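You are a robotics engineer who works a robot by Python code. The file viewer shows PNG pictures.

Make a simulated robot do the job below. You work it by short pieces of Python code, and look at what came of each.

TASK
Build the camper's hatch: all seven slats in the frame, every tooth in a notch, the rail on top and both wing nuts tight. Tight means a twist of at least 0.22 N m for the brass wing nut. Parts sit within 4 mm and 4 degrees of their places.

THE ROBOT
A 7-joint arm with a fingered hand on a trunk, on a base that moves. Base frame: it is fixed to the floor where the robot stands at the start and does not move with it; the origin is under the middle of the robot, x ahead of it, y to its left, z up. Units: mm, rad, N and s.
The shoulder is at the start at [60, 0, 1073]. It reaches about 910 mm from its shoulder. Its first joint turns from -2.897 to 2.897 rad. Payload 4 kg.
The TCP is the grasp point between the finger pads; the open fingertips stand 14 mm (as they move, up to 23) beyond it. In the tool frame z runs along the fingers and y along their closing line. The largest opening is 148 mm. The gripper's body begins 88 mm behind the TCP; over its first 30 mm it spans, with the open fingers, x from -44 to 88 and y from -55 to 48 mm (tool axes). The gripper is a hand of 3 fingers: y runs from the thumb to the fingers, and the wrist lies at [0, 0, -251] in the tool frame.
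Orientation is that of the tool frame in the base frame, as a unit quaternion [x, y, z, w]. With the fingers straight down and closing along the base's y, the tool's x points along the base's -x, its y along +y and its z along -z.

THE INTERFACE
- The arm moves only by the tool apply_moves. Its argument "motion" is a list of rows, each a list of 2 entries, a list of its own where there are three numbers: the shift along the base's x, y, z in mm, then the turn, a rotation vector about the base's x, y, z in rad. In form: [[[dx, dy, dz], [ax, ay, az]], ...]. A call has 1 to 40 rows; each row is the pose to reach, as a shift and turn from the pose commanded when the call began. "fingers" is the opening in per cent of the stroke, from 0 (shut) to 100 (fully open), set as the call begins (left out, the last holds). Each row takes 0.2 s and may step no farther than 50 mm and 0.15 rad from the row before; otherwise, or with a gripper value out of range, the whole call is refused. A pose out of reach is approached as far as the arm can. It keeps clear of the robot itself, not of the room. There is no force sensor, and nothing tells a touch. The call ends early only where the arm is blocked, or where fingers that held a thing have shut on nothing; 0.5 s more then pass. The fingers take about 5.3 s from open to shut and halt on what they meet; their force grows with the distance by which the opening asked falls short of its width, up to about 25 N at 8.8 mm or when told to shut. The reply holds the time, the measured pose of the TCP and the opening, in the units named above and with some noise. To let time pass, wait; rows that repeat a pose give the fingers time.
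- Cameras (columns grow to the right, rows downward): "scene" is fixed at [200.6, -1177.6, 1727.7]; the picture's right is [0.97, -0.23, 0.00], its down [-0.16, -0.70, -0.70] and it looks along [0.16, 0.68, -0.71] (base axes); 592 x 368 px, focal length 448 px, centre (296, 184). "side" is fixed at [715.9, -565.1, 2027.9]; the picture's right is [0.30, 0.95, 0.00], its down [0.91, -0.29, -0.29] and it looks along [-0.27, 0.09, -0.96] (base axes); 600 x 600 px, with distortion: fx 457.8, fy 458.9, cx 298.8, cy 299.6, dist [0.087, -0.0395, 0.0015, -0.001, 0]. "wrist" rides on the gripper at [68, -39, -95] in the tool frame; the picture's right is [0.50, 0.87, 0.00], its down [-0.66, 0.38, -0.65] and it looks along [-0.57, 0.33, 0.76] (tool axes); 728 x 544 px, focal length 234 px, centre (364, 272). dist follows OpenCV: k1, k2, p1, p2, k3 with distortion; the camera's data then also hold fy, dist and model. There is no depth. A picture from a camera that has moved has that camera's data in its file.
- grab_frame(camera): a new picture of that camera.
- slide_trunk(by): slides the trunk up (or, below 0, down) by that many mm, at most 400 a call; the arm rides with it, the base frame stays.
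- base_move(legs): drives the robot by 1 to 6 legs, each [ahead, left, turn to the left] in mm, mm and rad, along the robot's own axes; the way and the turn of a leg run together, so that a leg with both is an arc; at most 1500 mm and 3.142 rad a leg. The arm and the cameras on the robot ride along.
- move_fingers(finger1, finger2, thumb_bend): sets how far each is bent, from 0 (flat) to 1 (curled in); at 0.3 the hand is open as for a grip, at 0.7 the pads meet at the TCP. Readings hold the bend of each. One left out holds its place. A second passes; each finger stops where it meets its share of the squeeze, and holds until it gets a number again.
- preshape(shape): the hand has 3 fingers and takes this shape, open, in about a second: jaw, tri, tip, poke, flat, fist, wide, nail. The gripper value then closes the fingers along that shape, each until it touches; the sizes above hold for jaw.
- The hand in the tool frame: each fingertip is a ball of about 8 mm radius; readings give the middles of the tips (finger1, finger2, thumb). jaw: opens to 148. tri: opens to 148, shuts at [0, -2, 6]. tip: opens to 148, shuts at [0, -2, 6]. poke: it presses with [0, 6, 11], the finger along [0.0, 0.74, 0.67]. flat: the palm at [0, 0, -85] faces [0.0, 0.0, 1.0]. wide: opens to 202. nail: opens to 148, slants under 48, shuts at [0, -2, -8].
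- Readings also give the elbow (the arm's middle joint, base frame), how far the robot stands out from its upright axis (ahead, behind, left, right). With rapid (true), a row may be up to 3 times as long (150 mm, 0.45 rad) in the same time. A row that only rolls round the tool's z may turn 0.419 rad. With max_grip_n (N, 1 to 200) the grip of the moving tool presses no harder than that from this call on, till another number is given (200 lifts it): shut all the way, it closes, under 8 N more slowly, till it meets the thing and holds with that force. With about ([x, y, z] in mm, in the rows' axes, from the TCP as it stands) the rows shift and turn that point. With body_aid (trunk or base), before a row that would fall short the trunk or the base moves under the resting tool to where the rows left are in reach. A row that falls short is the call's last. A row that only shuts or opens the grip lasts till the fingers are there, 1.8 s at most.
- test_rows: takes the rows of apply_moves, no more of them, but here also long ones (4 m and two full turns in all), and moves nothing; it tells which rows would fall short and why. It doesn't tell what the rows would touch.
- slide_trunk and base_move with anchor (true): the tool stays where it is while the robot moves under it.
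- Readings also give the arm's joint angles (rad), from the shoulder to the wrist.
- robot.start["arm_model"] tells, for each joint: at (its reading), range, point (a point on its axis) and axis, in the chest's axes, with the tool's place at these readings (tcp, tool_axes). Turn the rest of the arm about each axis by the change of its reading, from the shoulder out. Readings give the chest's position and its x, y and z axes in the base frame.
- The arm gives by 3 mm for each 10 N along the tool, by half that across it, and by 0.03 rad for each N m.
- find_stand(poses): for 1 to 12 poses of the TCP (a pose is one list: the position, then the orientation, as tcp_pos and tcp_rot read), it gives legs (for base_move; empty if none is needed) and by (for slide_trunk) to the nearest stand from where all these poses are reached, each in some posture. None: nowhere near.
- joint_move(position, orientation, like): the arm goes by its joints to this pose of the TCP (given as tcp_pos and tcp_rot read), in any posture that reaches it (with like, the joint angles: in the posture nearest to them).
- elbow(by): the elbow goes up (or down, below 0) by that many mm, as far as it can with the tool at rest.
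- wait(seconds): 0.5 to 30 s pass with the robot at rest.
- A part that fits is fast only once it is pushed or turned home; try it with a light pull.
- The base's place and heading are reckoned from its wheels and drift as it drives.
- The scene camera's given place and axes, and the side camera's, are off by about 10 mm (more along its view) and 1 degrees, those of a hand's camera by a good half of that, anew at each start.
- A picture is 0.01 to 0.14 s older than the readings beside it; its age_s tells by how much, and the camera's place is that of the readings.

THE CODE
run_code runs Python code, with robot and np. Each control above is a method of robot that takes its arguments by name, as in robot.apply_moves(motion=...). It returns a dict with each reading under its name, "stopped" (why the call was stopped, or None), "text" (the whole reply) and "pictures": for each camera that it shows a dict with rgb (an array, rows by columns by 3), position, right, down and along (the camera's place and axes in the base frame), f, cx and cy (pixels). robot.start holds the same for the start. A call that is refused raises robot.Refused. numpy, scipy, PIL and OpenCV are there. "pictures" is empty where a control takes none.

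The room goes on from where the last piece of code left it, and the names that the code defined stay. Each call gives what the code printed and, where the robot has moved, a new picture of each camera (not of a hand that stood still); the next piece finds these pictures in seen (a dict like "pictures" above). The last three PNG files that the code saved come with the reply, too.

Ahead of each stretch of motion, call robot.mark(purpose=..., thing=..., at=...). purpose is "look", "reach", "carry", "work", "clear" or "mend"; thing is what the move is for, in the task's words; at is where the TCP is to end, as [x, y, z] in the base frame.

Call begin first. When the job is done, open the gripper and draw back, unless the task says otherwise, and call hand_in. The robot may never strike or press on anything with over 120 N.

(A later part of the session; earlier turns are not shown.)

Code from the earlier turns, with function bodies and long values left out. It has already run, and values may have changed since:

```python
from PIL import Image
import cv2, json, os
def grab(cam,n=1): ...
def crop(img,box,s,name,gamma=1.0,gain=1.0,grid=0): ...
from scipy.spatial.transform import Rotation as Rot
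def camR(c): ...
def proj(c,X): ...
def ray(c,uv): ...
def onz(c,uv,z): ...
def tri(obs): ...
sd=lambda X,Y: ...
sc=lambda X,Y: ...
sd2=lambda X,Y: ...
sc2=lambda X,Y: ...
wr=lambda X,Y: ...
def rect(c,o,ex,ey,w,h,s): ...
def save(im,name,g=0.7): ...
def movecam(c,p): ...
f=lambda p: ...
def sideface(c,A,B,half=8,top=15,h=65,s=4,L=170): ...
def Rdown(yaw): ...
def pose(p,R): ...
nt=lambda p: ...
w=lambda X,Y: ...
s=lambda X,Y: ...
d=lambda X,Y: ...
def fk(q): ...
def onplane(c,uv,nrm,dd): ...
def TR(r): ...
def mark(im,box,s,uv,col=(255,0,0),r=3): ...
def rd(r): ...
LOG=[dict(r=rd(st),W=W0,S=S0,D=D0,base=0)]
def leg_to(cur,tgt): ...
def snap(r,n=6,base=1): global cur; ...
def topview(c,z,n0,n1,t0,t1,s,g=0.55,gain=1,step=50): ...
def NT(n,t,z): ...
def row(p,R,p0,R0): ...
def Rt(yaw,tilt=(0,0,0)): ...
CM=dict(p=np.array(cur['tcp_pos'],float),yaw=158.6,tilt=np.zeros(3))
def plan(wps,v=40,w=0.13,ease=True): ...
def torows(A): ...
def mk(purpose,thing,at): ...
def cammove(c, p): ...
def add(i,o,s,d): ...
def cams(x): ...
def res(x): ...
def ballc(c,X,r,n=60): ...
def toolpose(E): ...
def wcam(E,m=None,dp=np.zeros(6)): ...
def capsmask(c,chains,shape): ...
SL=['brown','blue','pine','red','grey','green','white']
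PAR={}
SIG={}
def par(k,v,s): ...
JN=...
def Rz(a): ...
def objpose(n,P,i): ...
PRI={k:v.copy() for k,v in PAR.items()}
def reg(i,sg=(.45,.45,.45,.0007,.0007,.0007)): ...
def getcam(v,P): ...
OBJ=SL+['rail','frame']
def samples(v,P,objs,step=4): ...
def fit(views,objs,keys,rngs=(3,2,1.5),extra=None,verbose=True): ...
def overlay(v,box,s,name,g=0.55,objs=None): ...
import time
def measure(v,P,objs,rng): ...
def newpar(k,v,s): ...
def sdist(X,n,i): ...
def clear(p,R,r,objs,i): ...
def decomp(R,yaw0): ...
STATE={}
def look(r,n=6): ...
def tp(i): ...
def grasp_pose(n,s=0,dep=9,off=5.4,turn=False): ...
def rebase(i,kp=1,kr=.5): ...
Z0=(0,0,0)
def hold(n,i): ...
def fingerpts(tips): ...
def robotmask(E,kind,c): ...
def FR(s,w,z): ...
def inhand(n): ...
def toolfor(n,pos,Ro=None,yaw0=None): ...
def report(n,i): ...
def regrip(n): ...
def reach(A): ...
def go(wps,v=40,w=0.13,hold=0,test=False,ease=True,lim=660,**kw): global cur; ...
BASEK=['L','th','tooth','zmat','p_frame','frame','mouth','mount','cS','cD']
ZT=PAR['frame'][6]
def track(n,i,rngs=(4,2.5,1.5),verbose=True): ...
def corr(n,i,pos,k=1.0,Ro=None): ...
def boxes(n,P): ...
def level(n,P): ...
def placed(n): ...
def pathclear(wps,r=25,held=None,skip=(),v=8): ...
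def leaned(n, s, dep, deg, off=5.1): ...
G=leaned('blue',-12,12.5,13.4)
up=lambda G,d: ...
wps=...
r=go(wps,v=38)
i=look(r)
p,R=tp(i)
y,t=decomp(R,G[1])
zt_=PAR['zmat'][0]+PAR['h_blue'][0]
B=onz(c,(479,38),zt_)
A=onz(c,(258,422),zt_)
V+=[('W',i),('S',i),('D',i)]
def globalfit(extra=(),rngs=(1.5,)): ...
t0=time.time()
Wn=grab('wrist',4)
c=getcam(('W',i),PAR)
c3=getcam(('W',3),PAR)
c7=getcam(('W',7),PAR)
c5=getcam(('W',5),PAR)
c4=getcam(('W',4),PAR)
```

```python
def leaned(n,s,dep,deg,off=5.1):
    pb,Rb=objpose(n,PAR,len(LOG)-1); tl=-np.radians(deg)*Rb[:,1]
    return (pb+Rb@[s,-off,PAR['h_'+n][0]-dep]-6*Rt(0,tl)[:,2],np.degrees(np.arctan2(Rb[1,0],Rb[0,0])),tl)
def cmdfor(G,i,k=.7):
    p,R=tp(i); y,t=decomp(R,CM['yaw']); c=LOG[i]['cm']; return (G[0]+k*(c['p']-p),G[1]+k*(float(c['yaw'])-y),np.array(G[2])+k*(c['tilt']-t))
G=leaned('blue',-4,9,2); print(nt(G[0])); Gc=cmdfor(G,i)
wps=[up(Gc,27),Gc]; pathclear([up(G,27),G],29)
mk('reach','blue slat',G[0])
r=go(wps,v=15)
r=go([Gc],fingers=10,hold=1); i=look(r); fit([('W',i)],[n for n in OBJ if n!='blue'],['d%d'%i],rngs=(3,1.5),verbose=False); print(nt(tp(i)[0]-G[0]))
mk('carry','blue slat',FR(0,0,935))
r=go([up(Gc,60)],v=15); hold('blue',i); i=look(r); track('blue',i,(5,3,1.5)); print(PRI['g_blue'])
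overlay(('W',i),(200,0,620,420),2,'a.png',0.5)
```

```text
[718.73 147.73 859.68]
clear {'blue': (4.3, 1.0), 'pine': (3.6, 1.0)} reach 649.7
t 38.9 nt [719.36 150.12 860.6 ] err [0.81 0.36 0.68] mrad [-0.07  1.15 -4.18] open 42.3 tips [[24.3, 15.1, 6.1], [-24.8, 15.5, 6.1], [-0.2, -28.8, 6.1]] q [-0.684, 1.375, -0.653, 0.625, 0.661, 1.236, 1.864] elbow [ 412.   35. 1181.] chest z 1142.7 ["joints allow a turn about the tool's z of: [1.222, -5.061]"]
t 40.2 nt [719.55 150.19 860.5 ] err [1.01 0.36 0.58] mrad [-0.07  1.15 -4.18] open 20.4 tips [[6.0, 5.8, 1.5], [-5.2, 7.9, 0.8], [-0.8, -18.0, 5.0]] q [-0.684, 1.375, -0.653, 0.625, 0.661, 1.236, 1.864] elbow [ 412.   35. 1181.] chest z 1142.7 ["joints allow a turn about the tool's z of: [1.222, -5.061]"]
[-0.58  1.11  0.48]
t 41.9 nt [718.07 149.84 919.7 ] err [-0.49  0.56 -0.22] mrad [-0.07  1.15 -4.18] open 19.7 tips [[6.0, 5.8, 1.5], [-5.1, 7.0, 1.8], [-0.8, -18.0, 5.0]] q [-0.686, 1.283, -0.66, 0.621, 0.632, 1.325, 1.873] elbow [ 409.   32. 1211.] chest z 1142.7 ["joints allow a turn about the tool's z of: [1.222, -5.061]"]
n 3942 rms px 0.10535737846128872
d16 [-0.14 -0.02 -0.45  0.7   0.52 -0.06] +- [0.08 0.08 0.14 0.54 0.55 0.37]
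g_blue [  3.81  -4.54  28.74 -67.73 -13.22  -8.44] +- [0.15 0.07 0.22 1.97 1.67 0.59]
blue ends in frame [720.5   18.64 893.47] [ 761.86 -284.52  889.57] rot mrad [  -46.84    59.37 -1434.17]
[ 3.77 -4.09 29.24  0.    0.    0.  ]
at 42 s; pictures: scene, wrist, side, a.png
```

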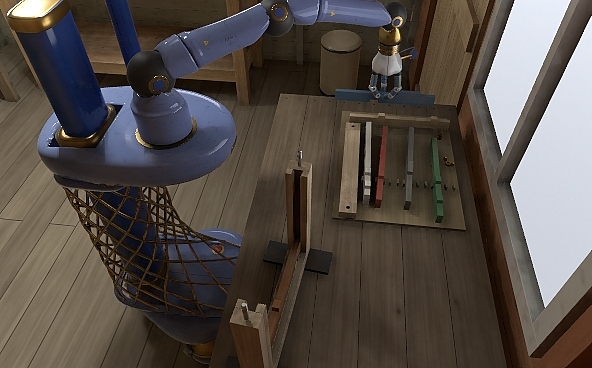

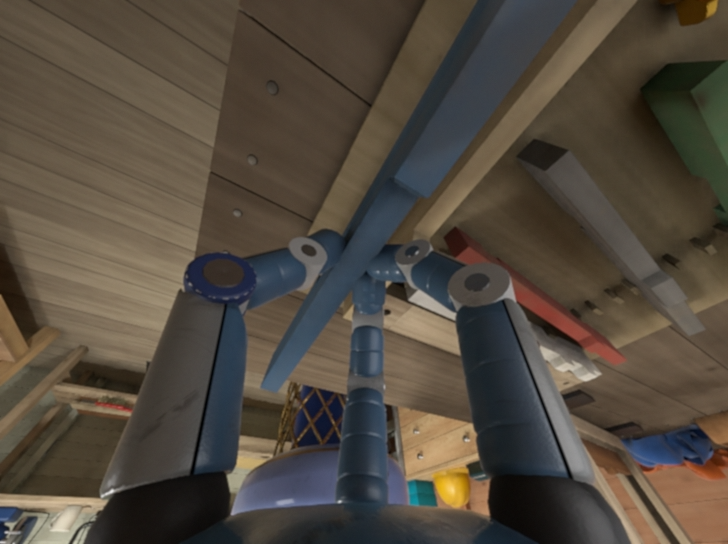

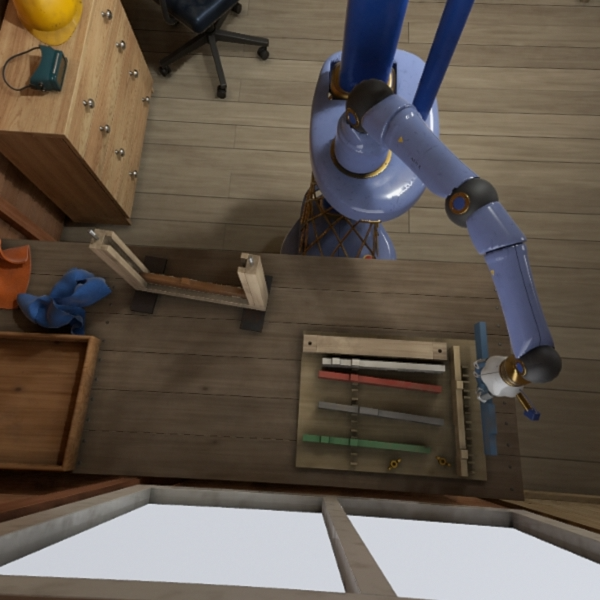

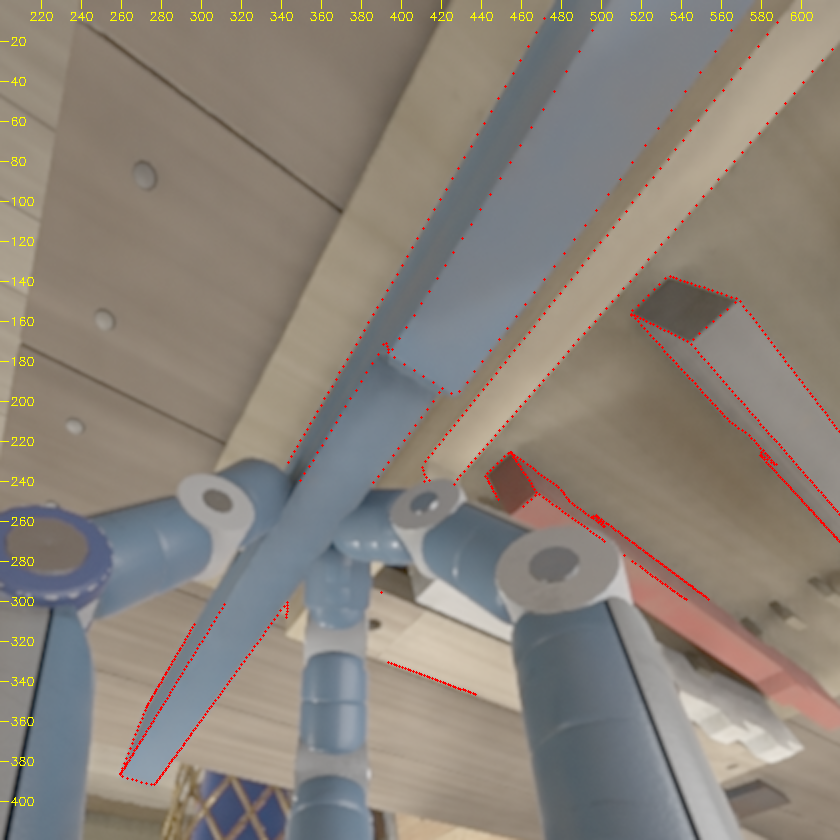

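```python
def carry_wps(n,first,yaw0=62,side=-1):
    return first+[toolfor(n,FR(125,side*62,ZT+20),yaw0=yaw0),toolfor(n,FR(2,side*26,ZT+17),yaw0=yaw0),toolfor(n,FR(0,0,ZT+10),yaw0=yaw0)]
def safe(wps,m=5,**kw):
    res=pathclear(wps,**kw); ok=go(wps,test=True)
    if not ok or any(d<m for d,_ in res.values()): raise RuntimeError('path not safe')
def view2(i):
    a=overlay(('W',i),(220,260,370,410),5,None,0.5); b=overlay(('S',i),(200,195,350,345),5,None,0.6); Image.fromarray(np.hstack([a,b])).save('a.png')
wps=carry_wps('blue',[(NT(690,90,1010),-5,None),(NT(620,-170,1130),45,Z0)])
safe(wps,held='blue',r=16)
r=go(wps,v=32,w=.1); regrip('blue'); i=look(r,8); track('blue',i,(5,3,1.5)); view2(i)
```

```text
clear {'pine': (36.2, 0.01), 'frame': (10.3, 1.0), 'stud1': (10.5, 0.99), 'stud-1': (9.5, 0.99)} reach 656.3
24 reach 654.0 every row is in reach
fingertips at the last pose, as now bent (base frame): [[279.0, -712.0, 1154.0], [274.0, -721.0, 1154.0], [254.0, -705.0, 1153.0]]
t 48.3 nt [ 503.34 -571.23 1157.5 ] err [-2.11  1.19  1.13] mrad [-0.73  1.15 -2.35] open 19.8 tips [[6.0, 5.8, 1.5], [-5.1, 7.0, 1.8], [-0.8, -18.0, 5.0]] q [0.557, 0.787, -0.656, 0.853, 0.424, 1.689, -0.911] elbow [ 345. -314. 1361.] chest z 1142.4 ["joints allow a turn about the tool's z of: [4.189, -2.269]"]
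n 3589 rms px 0.12371969022547093
d17 [-0.27  0.39 -0.48  0.05 -0.16  0.69] +- [0.18 0.23 0.26 0.65 0.54 0.53]
g_blue_17 [  3.86  -4.42  28.84 -71.32 -17.07 -12.09] +- [0.17 0.09 0.27 2.69 1.93 0.7 ]
blue ends in frame [-152.97    2.63 1128.63] [ 153.02    3.26 1127.2 ] rot mrad [-3.4   4.69  2.04]
at 48 s; pictures: scene, wrist, side, a.png
```

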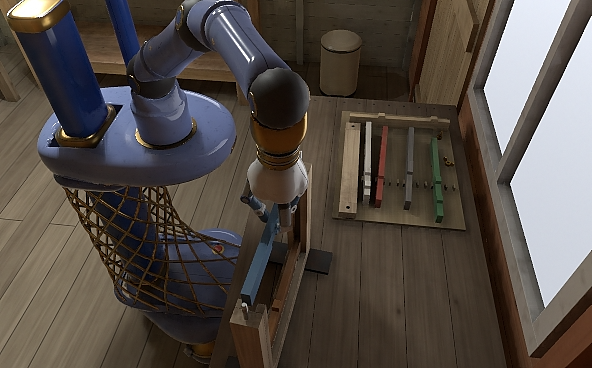

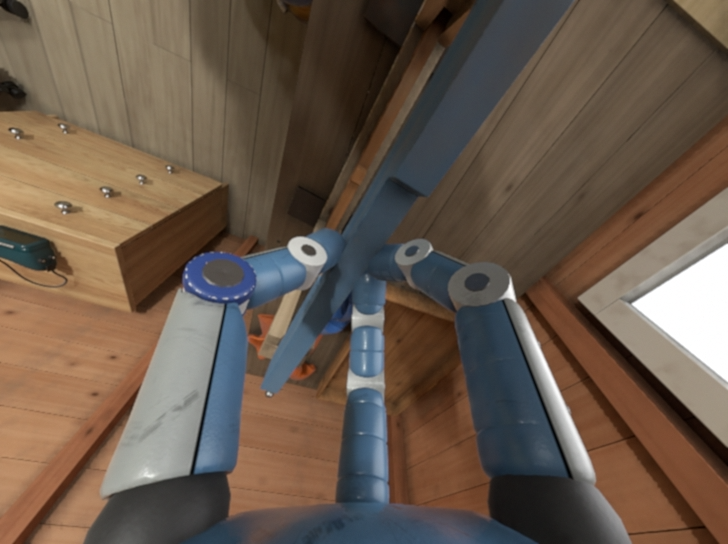

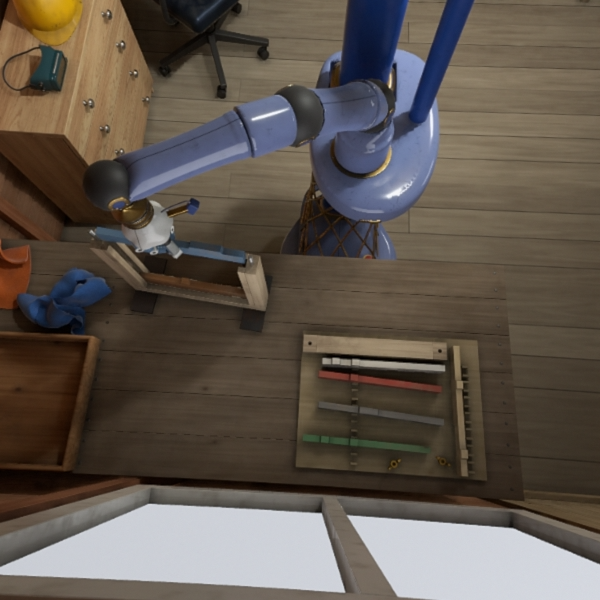

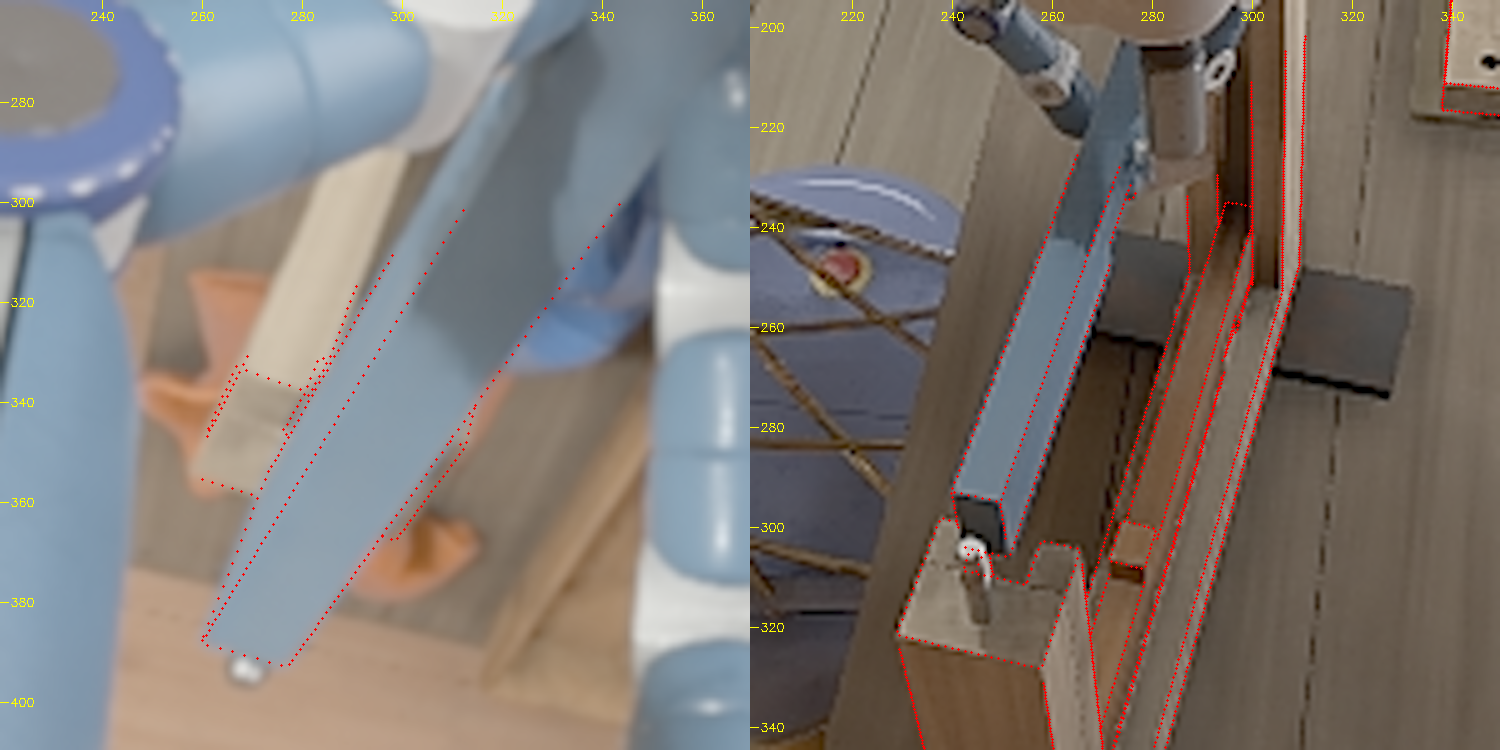

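```python
def ends(n,i):
    p,R=objpose(n,PAR,i); F=Rz(PAR['p_frame'][2]).T; return F@(p+R@[-153,0,0]-FR(0,0,0)),F@(p+R@[153,0,0]-FR(0,0,0))
def insert(n,i,k=.85):
    r=go([corr(n,i,FR(0,0,ZT+4),k),corr(n,i,FR(0,0,max(ZT-22,level(n,PAR)+8)),k)],v=6); regrip(n); i=look(r,6); track(n,i,(5,3,1.5),False)
    A,B=ends(n,i)
    if abs(A[2]-B[2])>8 or max(A[2],B[2])>ZT-15: view2(i); raise RuntimeError('not in')
    zl=level(n,PAR)
    r=go([corr(n,i,FR(0,0,zl-.5),.6)],v=16); regrip(n); i=look(r,6); track(n,i,(6,3,1.5),False); print('level',zl)
    overlay(('W',i),(200,0,620,420),2,'a.png',0.5); return i
i=insert('blue',i)
```

```text
t 50.2 nt [ 507.97 -572.15 1125.8 ] err [-0.3   0.04  1.23] mrad [ 5.29  0.19 -0.28] open 20.2 tips [[6.0, 5.8, 1.5], [-5.1, 7.0, 1.8], [0.5, -19.5, 6.2]] q [0.548, 0.81, -0.641, 0.913, 0.426, 1.621, -0.916] elbow [ 349. -316. 1354.] chest z 1142.4 ["joints allow a turn about the tool's z of: [4.189, -2.269]"]
blue ends in frame [-149.62   -0.47 1081.73] [ 154.65   -0.34 1114.23] rot mrad [  10.92 -106.39    0.99]
Traceback (most recent call last):
  File "code34", line 11, in <module>
    i=insert('blue',i)
  File "code34", line 7, in insert
    if abs(A[2]-B[2])>8 or max(A[2],B[2])>ZT-15: view2(i); raise RuntimeError('not in')
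                                                           ^^^^^^^^^^^^^^^^^^^^^^^^^^^^
RuntimeError: not in
at 50 s; pictures: scene, wrist, side, a.png
```

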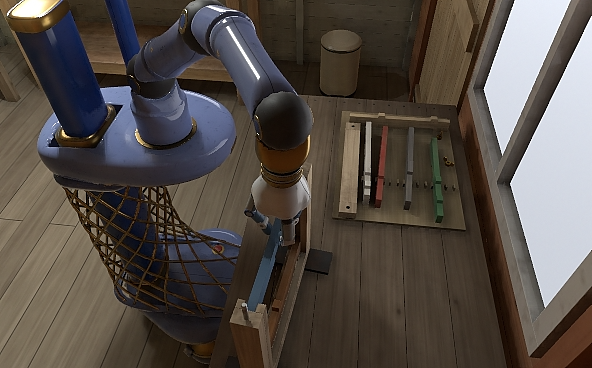

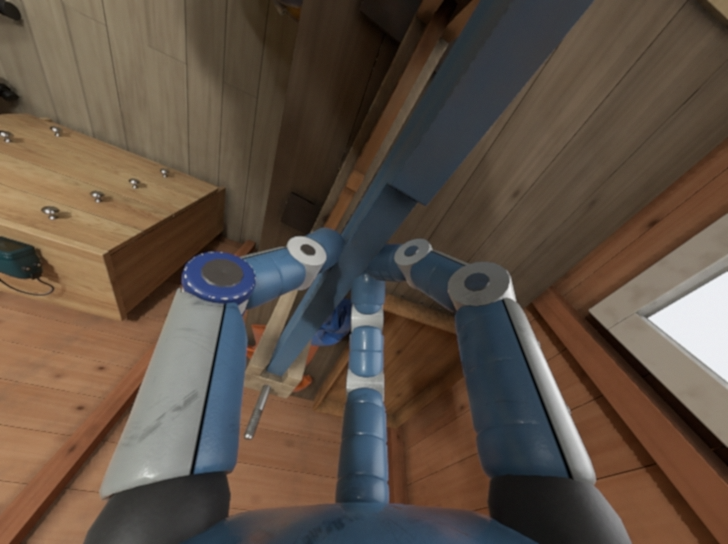

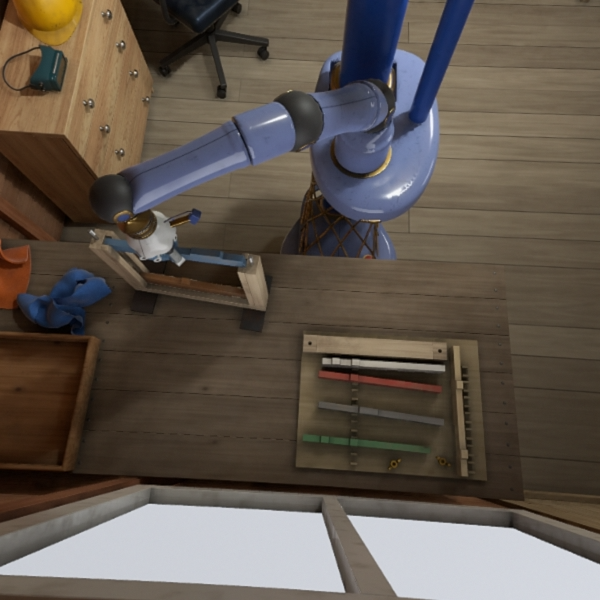

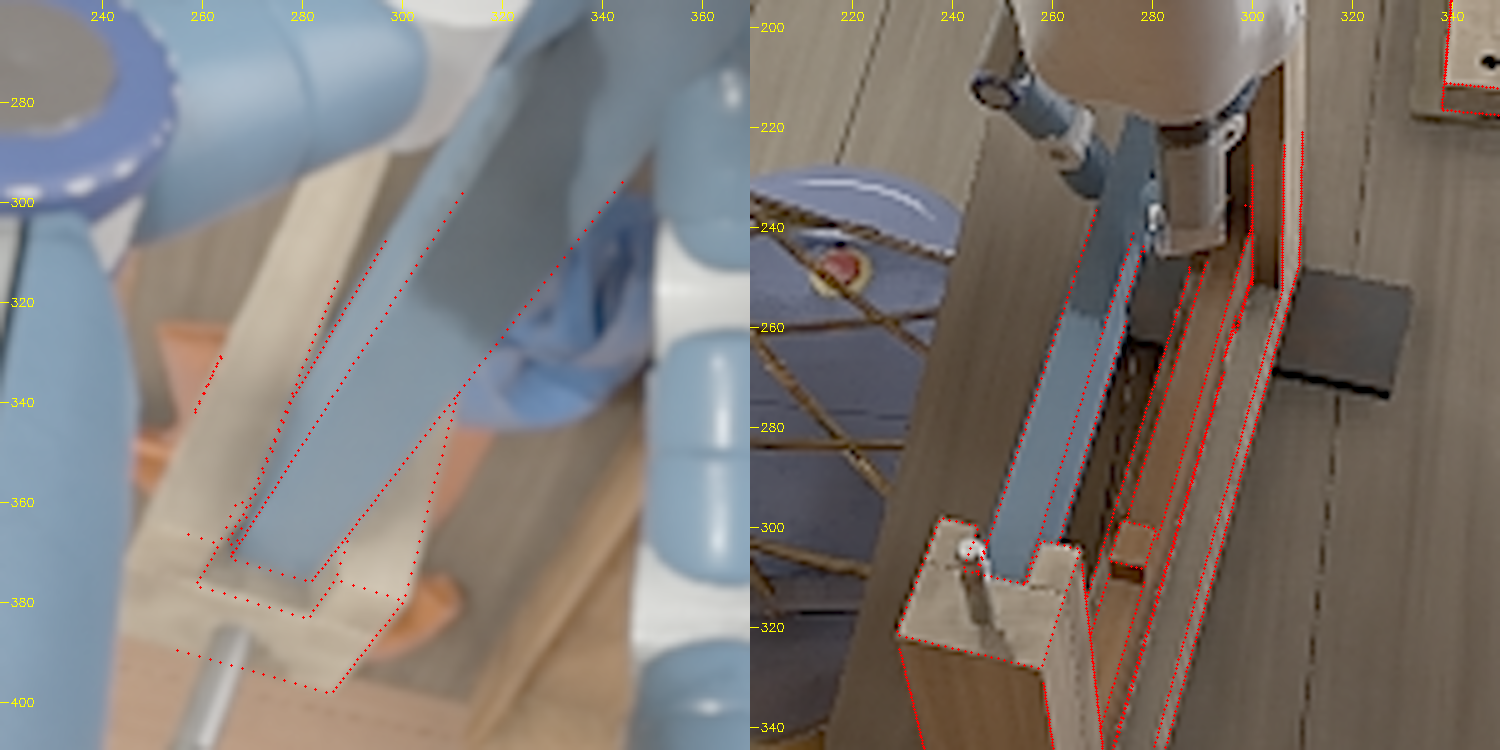

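```python
mk('mend','blue slat',FR(0,0,1142))
Ry=lambda a:Rz(PAR['p_frame'][2])@Rot.from_rotvec([0,a,0]).as_matrix()
wps=[corr('blue',i,FR(.8,0,1107),.5,Ry(-.053)),corr('blue',i,FR(-.3,0,1114),.5)]
print(pathclear(wps,16)); r=go(wps,v=5,w=.03); regrip('blue'); PAR[STATE['blue']]=PRI[STATE['blue']].copy(); i=look(r,8); track('blue',i,(5,3,1.5)); view2(i)
```

```text
Traceback (most recent call last):
  File "code35", line 5, in <module>
    print(pathclear(wps,16)); r=go(wps,v=5,w=.03); regrip('blue'); PAR[STATE['blue']]=PRI[STATE['blue']].copy(); i=look(r,8); track('blue',i,(5,3,1.5)); view2(i)
          ~~~~~~~~~^^^^^^^^
  File "code28", line 28, in pathclear
    ds={n:(sdist(X,n,len(LOG)-1)-rs).min() for n in OBJ if n!=held and n not in skip}
           ~~~~~^^^^^^^^^^^^^^^^
  File "code19", line 33, in sdist
    p,R=objpose(n,PAR,i); B=boxes(n,PAR); o=(np.atleast_2d(X)-p)@R
        ~~~~~~~^^^^^^^^^
  File "code17", line 79, in objpose
    dp=P['d%d'%i]; p,R=E['tp']; p=p+dp[:3]; R=Rot.from_rotvec(dp[3:]).as_matrix()@R; g=P[s]
       ~^^^^^^^^^
KeyError: 'd19'
at 50 s; pictures: none, as the robot has not moved
```

```python
print(len(LOG)); pathclear(wps,16,held='blue'); r=go(wps,v=5,w=.03); regrip('blue'); i=look(r,8); track('blue',i,(5,3,1.5)); view2(i)
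```

```text
19
clear {'frame': (-1.0, 0.33), 'stud-1': (10.5, 0.67), 'stud1': (10.8, 0.33)} reach 621.3
t 51.7 nt [ 507.95 -571.84 1142.1 ] err [0.23 0.15 0.04] mrad [ 1.83 -3.64  0.36] open 19.8 tips [[6.0, 5.8, 1.5], [-5.1, 7.0, 1.8], [0.5, -19.5, 6.2]] q [0.468, 0.738, -0.681, 1.004, 0.365, 1.527, -0.895] elbow [ 347. -291. 1373.] chest z 1142.5 ["joints allow a turn about the tool's z of: [4.189, -2.269]"]
n 3574 rms px 0.12192411538152385
d19 [-0.68 -0.05 -0.19 -0.28 -0.2   0.37] +- [0.21 0.32 0.27 0.65 0.55 0.53]
g_blue_19 [  6.94  -5.24  27.98 -62.97 102.28  -8.23] +- [0.2  0.09 0.29 3.05 1.75 0.72]
blue ends in frame [-152.83   -0.47 1110.49] [ 153.09   -2.45 1117.  ] rot mrad [ -4.59 -21.26  -6.53]
at 52 s; pictures: scene, wrist, side, a.png
```

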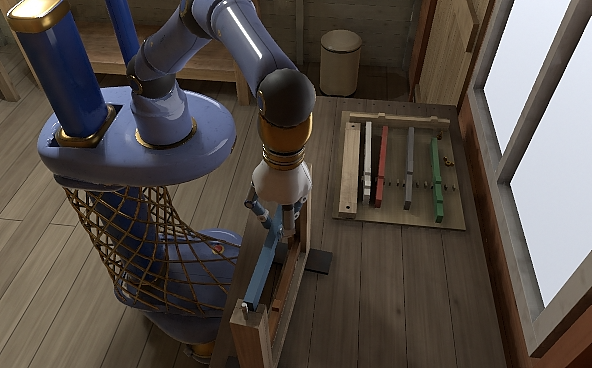

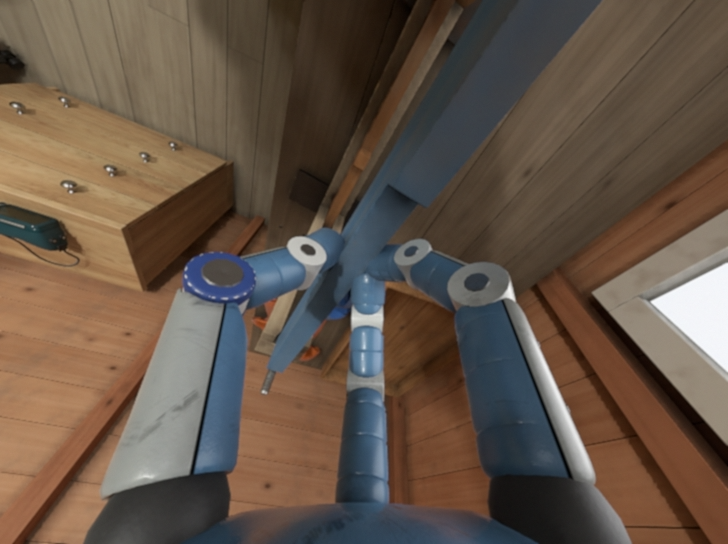

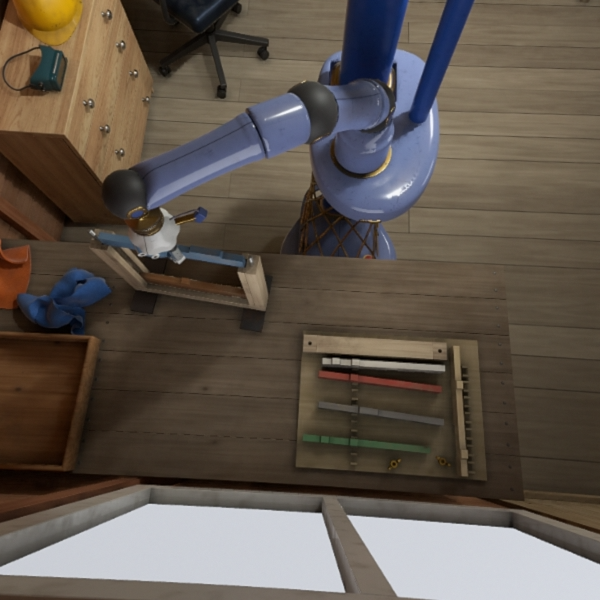

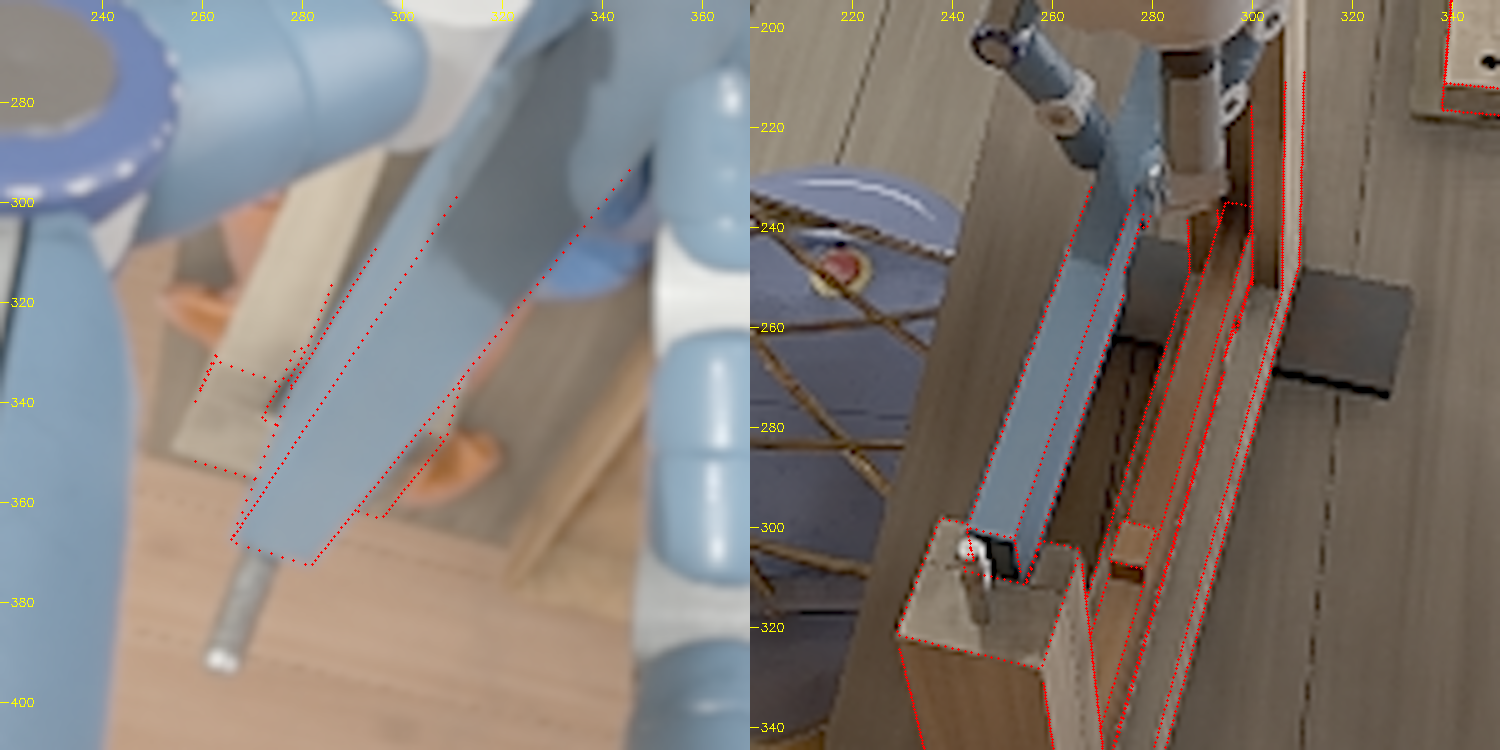

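```python
wps=[corr('blue',i,FR(-.5,0,1114.5),.9,Ry(-.012)),corr('blue',i,FR(-.5,0,1108),.9)]
r=go(wps,v=2.5,w=.01); regrip('blue'); i=look(r,8); track('blue',i,(5,3,1.5)); view2(i)
```

```text
t 53.2 nt [ 506.4  -571.68 1137.5 ] err [0.   0.24 1.13] mrad [ 0.01  2.   -2.87] open 19.8 tips [[6.0, 5.8, 1.5], [-5.1, 7.0, 1.8], [0.5, -19.5, 6.2]] q [0.442, 0.726, -0.689, 1.049, 0.342, 1.485, -0.895] elbow [ 346. -283. 1372.] chest z 1142.4 ["joints allow a turn about the tool's z of: [4.189, -2.269]"]
n 3528 rms px 0.12093246814233641
d20 [-0.38 -0.24 -0.16 -0.22  0.04  0.45] +- [0.2  0.32 0.27 0.65 0.55 0.53]
g_blue_20 [  5.8   -4.8   28.42 -71.84  44.41  -9.37] +- [0.19 0.09 0.29 2.62 1.89 0.67]
blue ends in frame [-154.13   -0.24 1117.55] [ 151.3     0.46 1098.93] rot mrad [-4.52 60.87  2.4 ]
at 53 s; pictures: scene, wrist, side, a.png
```

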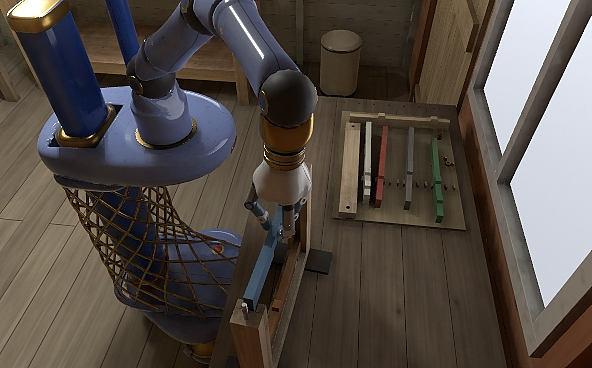

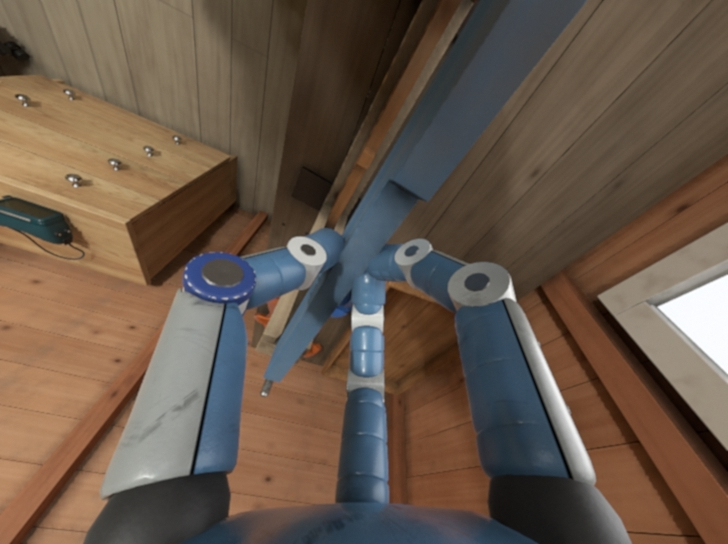

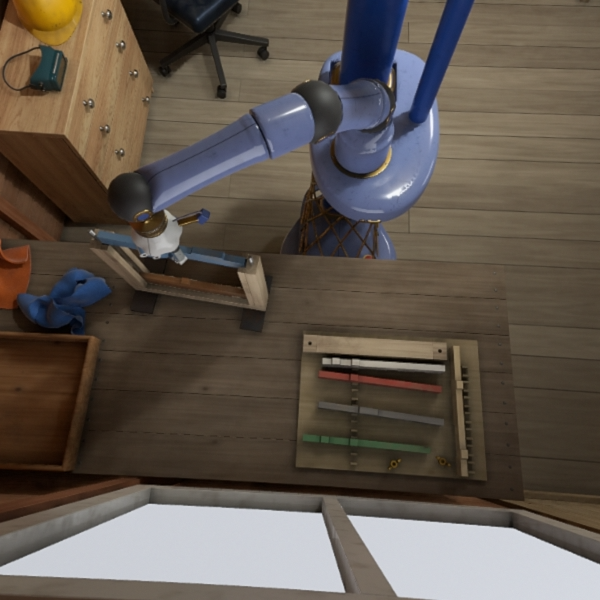

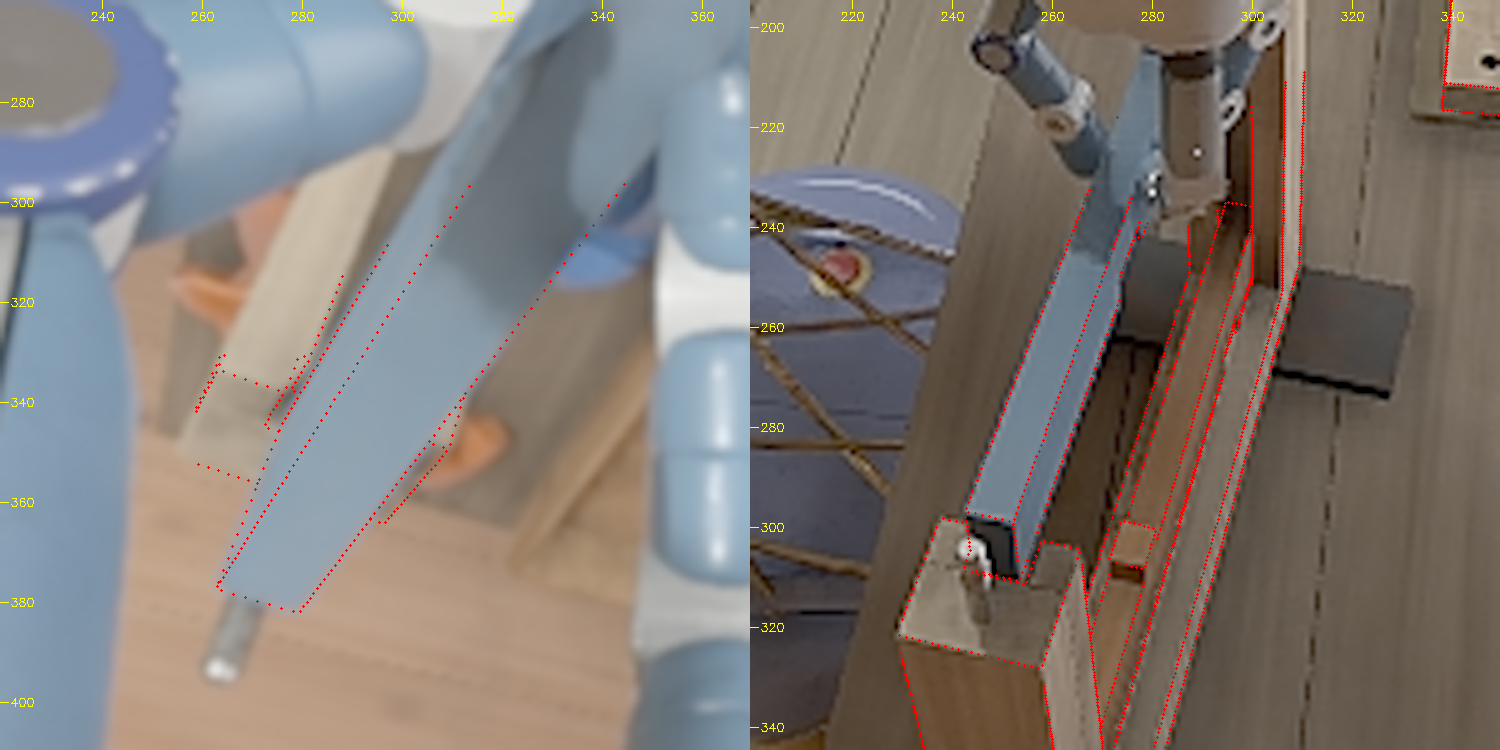

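```python
def ecrop(img,box,s,grid=10):
    x0,y0,x1,y1=box; sub=img[y0:y1,x0:x1]; lo,hi=np.percentile(sub,[1,99.5]); return crop((img-lo)/(hi-lo)*255,box,s,None,.8,grid=grid)
a=ecrop(LOG[18]['W']['rgb'],(240,345,310,410),10); b=ecrop(LOG[8]['W']['rgb'],(35,325,105,390),10)
Image.fromarray(np.hstack([a,b])).save('a.png')
Wn=grab('wrist',24); Sn=grab('scene',24)
a=ecrop(Wn['rgb'],(245,315,315,390),10); b=ecrop(Sn['rgb'],(225,282,275,332),15)
Image.fromarray(np.hstack([a,b])).save('b.png')
ims=[]
for v in [('W',18),('W',8),('S',0)]:
    im=rect(getcam(v,PAR),FR(-185,-28,ZT),FR(0,1,0)-FR(0,0,0),FR(1,0,0)-FR(0,0,0),56,52,8); lo,hi=np.percentile(im,[1,99]); im=np.clip((im-lo)/(hi-lo)*255,0,255).astype(np.uint8).copy()
    for s_ in (-158,-156,-154,-152,-140): cv2.line(im,(0,(s_+185)*8),(120,(s_+185)*8),(255,255,0),1); cv2.putText(im,str(s_),(0,(s_+185)*8),0,.4,(255,0,0),1)
    for w_ in (-10,-8,8,10): cv2.line(im,((w_+28)*8,370),((w_+28)*8,416),(255,255,0),1)
    ims.append(im)
im2=[]
for v in [('W',1),('W',2),('S',0)]:
    im=rect(getcam(v,PAR),FR(185,-28,ZT),FR(0,1,0)-FR(0,0,0),FR(-1,0,0)-FR(0,0,0),56,52,8); lo,hi=np.percentile(im,[1,99]); im=np.clip((im-lo)/(hi-lo)*255,0,255).astype(np.uint8).copy()
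    for s_ in (-158,-156,-154,-152,-140): cv2.line(im,(0,(s_+185)*8),(120,(s_+185)*8),(255,255,0),1); cv2.putText(im,str(-s_),(0,(s_+185)*8),0,.4,(255,0,0),1)
    for w_ in (-10,-8,8,10): cv2.line(im,((w_+28)*8,370),((w_+28)*8,416),(255,255,0),1)
    im2.append(im)
Image.fromarray(np.vstack([np.hstack(ims),np.hstack(im2)])).save('c.png')
```

```text
at 53 s; pictures: a.png, b.png, c.png
```

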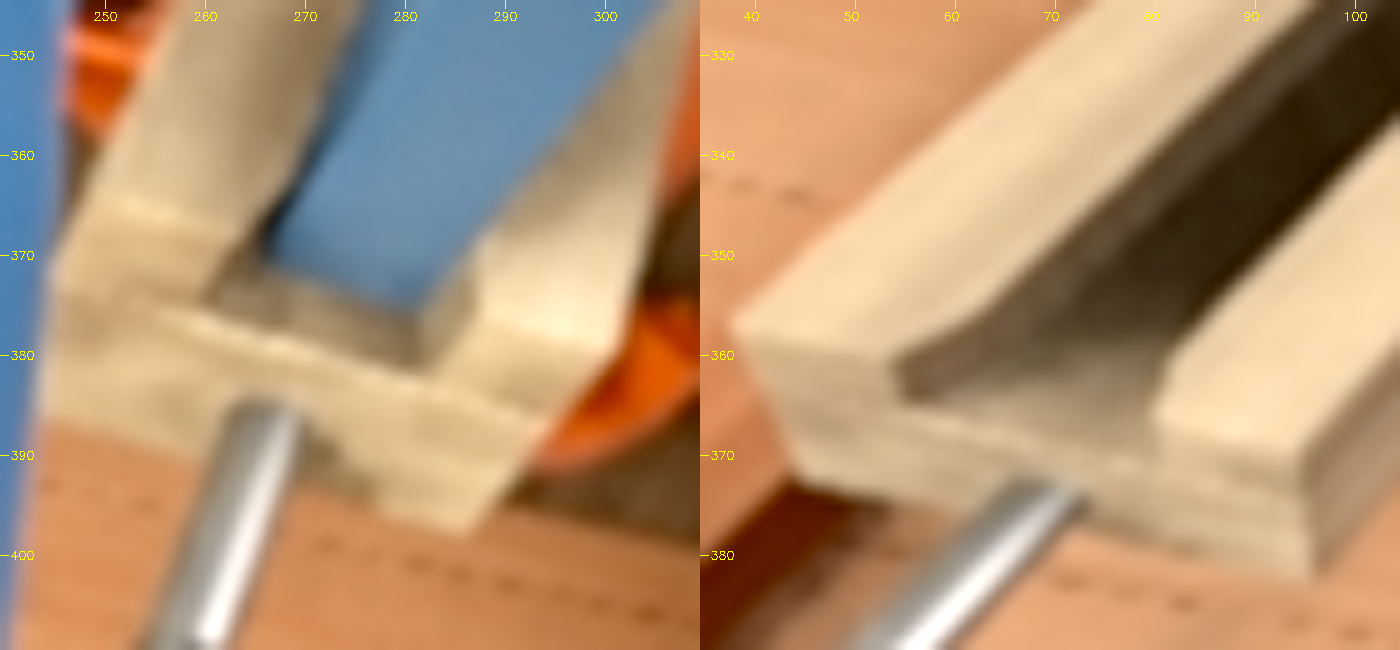

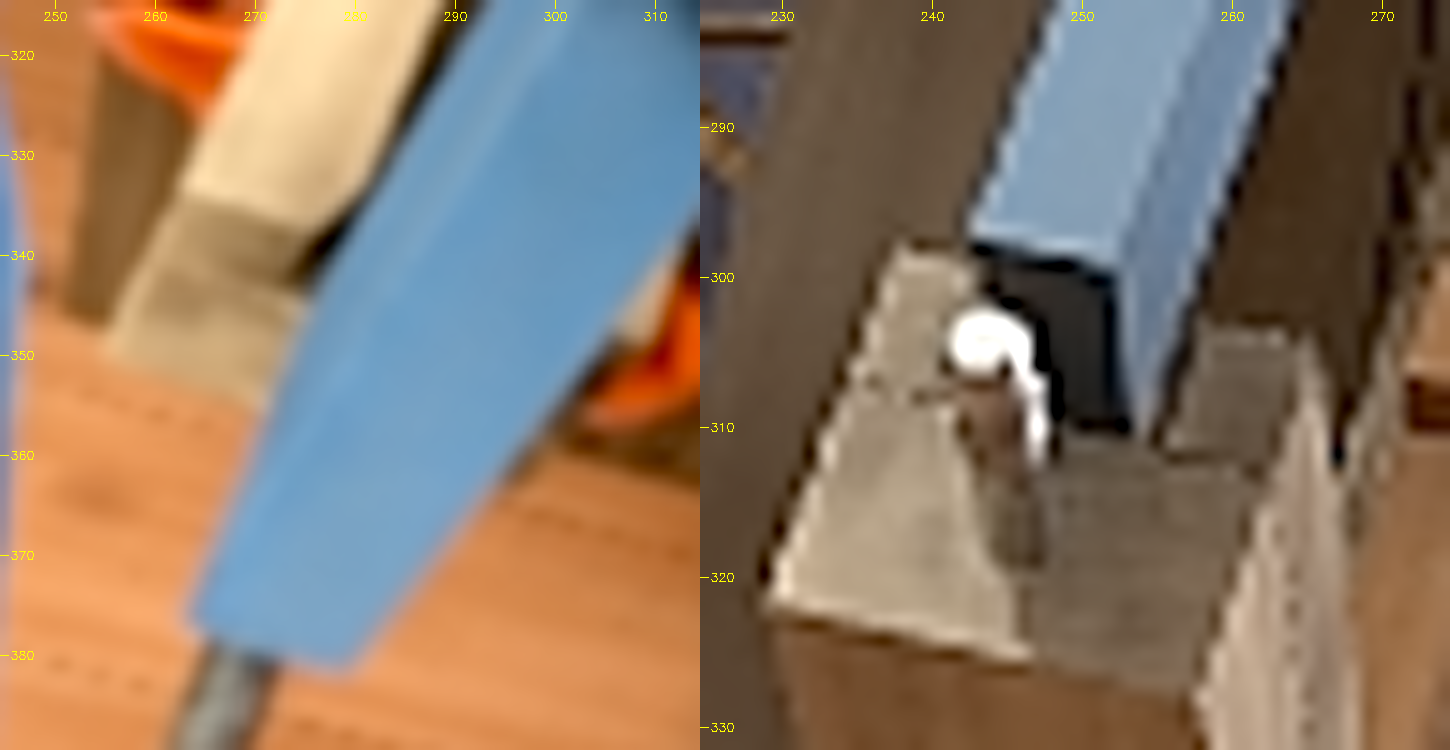

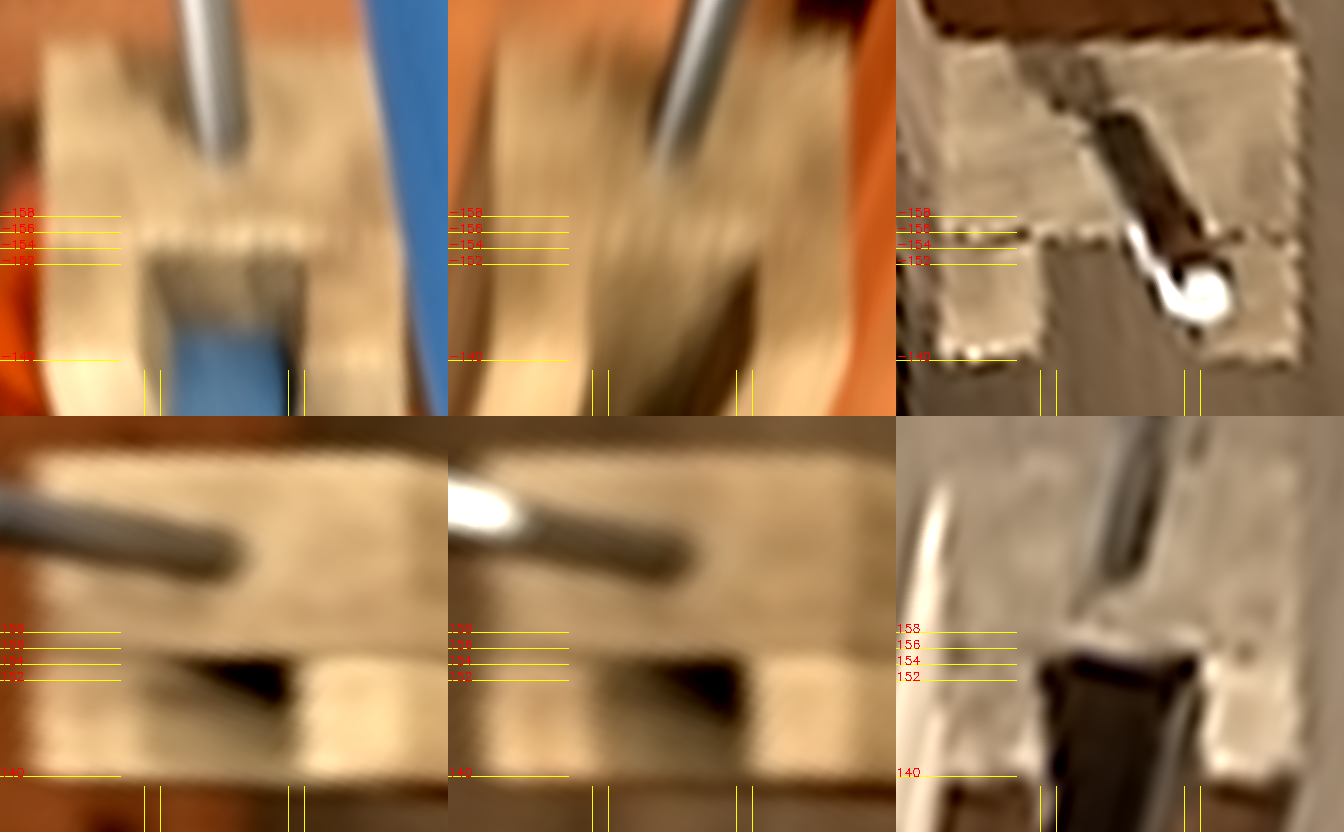

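```python
wps=[corr('blue',i,FR(.4,0,1109.5),.9,Ry(.061)),corr('blue',i,FR(.5,0,1105),.9,Ry(.04)),corr('blue',i,FR(0,0,1092),.9,Ry(.02))]
r=go(wps,v=3,w=.02); regrip('blue'); i=look(r,8); track('blue',i,(6,3,1.5)); view2(i)
```

```text
t 55.2 nt [ 506.09 -572.01 1120.5 ] err [-0.66 -0.12  0.56] mrad [ 2.52 -0.72 -0.14] open 19.9 tips [[6.0, 5.8, 1.5], [-5.1, 7.0, 1.8], [0.5, -19.5, 6.2]] q [0.471, 0.752, -0.667, 1.042, 0.368, 1.494, -0.908] elbow [ 350. -291. 1367.] chest z 1142.4 ["joints allow a turn about the tool's z of: [4.189, -2.269]"]
n 3360 rms px 0.11601007867702255
d21 [-0.33 -0.22 -0.21 -0.39 -0.56  0.06] +- [0.18 0.32 0.26 0.65 0.54 0.52]
g_blue_21 [  5.12  -4.86  28.57 -69.81  26.01  -9.77] +- [0.2  0.22 0.3  5.92 2.6  0.91]
blue ends in frame [-154.25   -0.08 1097.41] [ 151.55    0.44 1086.27] rot mrad [-0.26 36.41  1.69]
at 55 s; pictures: scene, wrist, side, a.png
```

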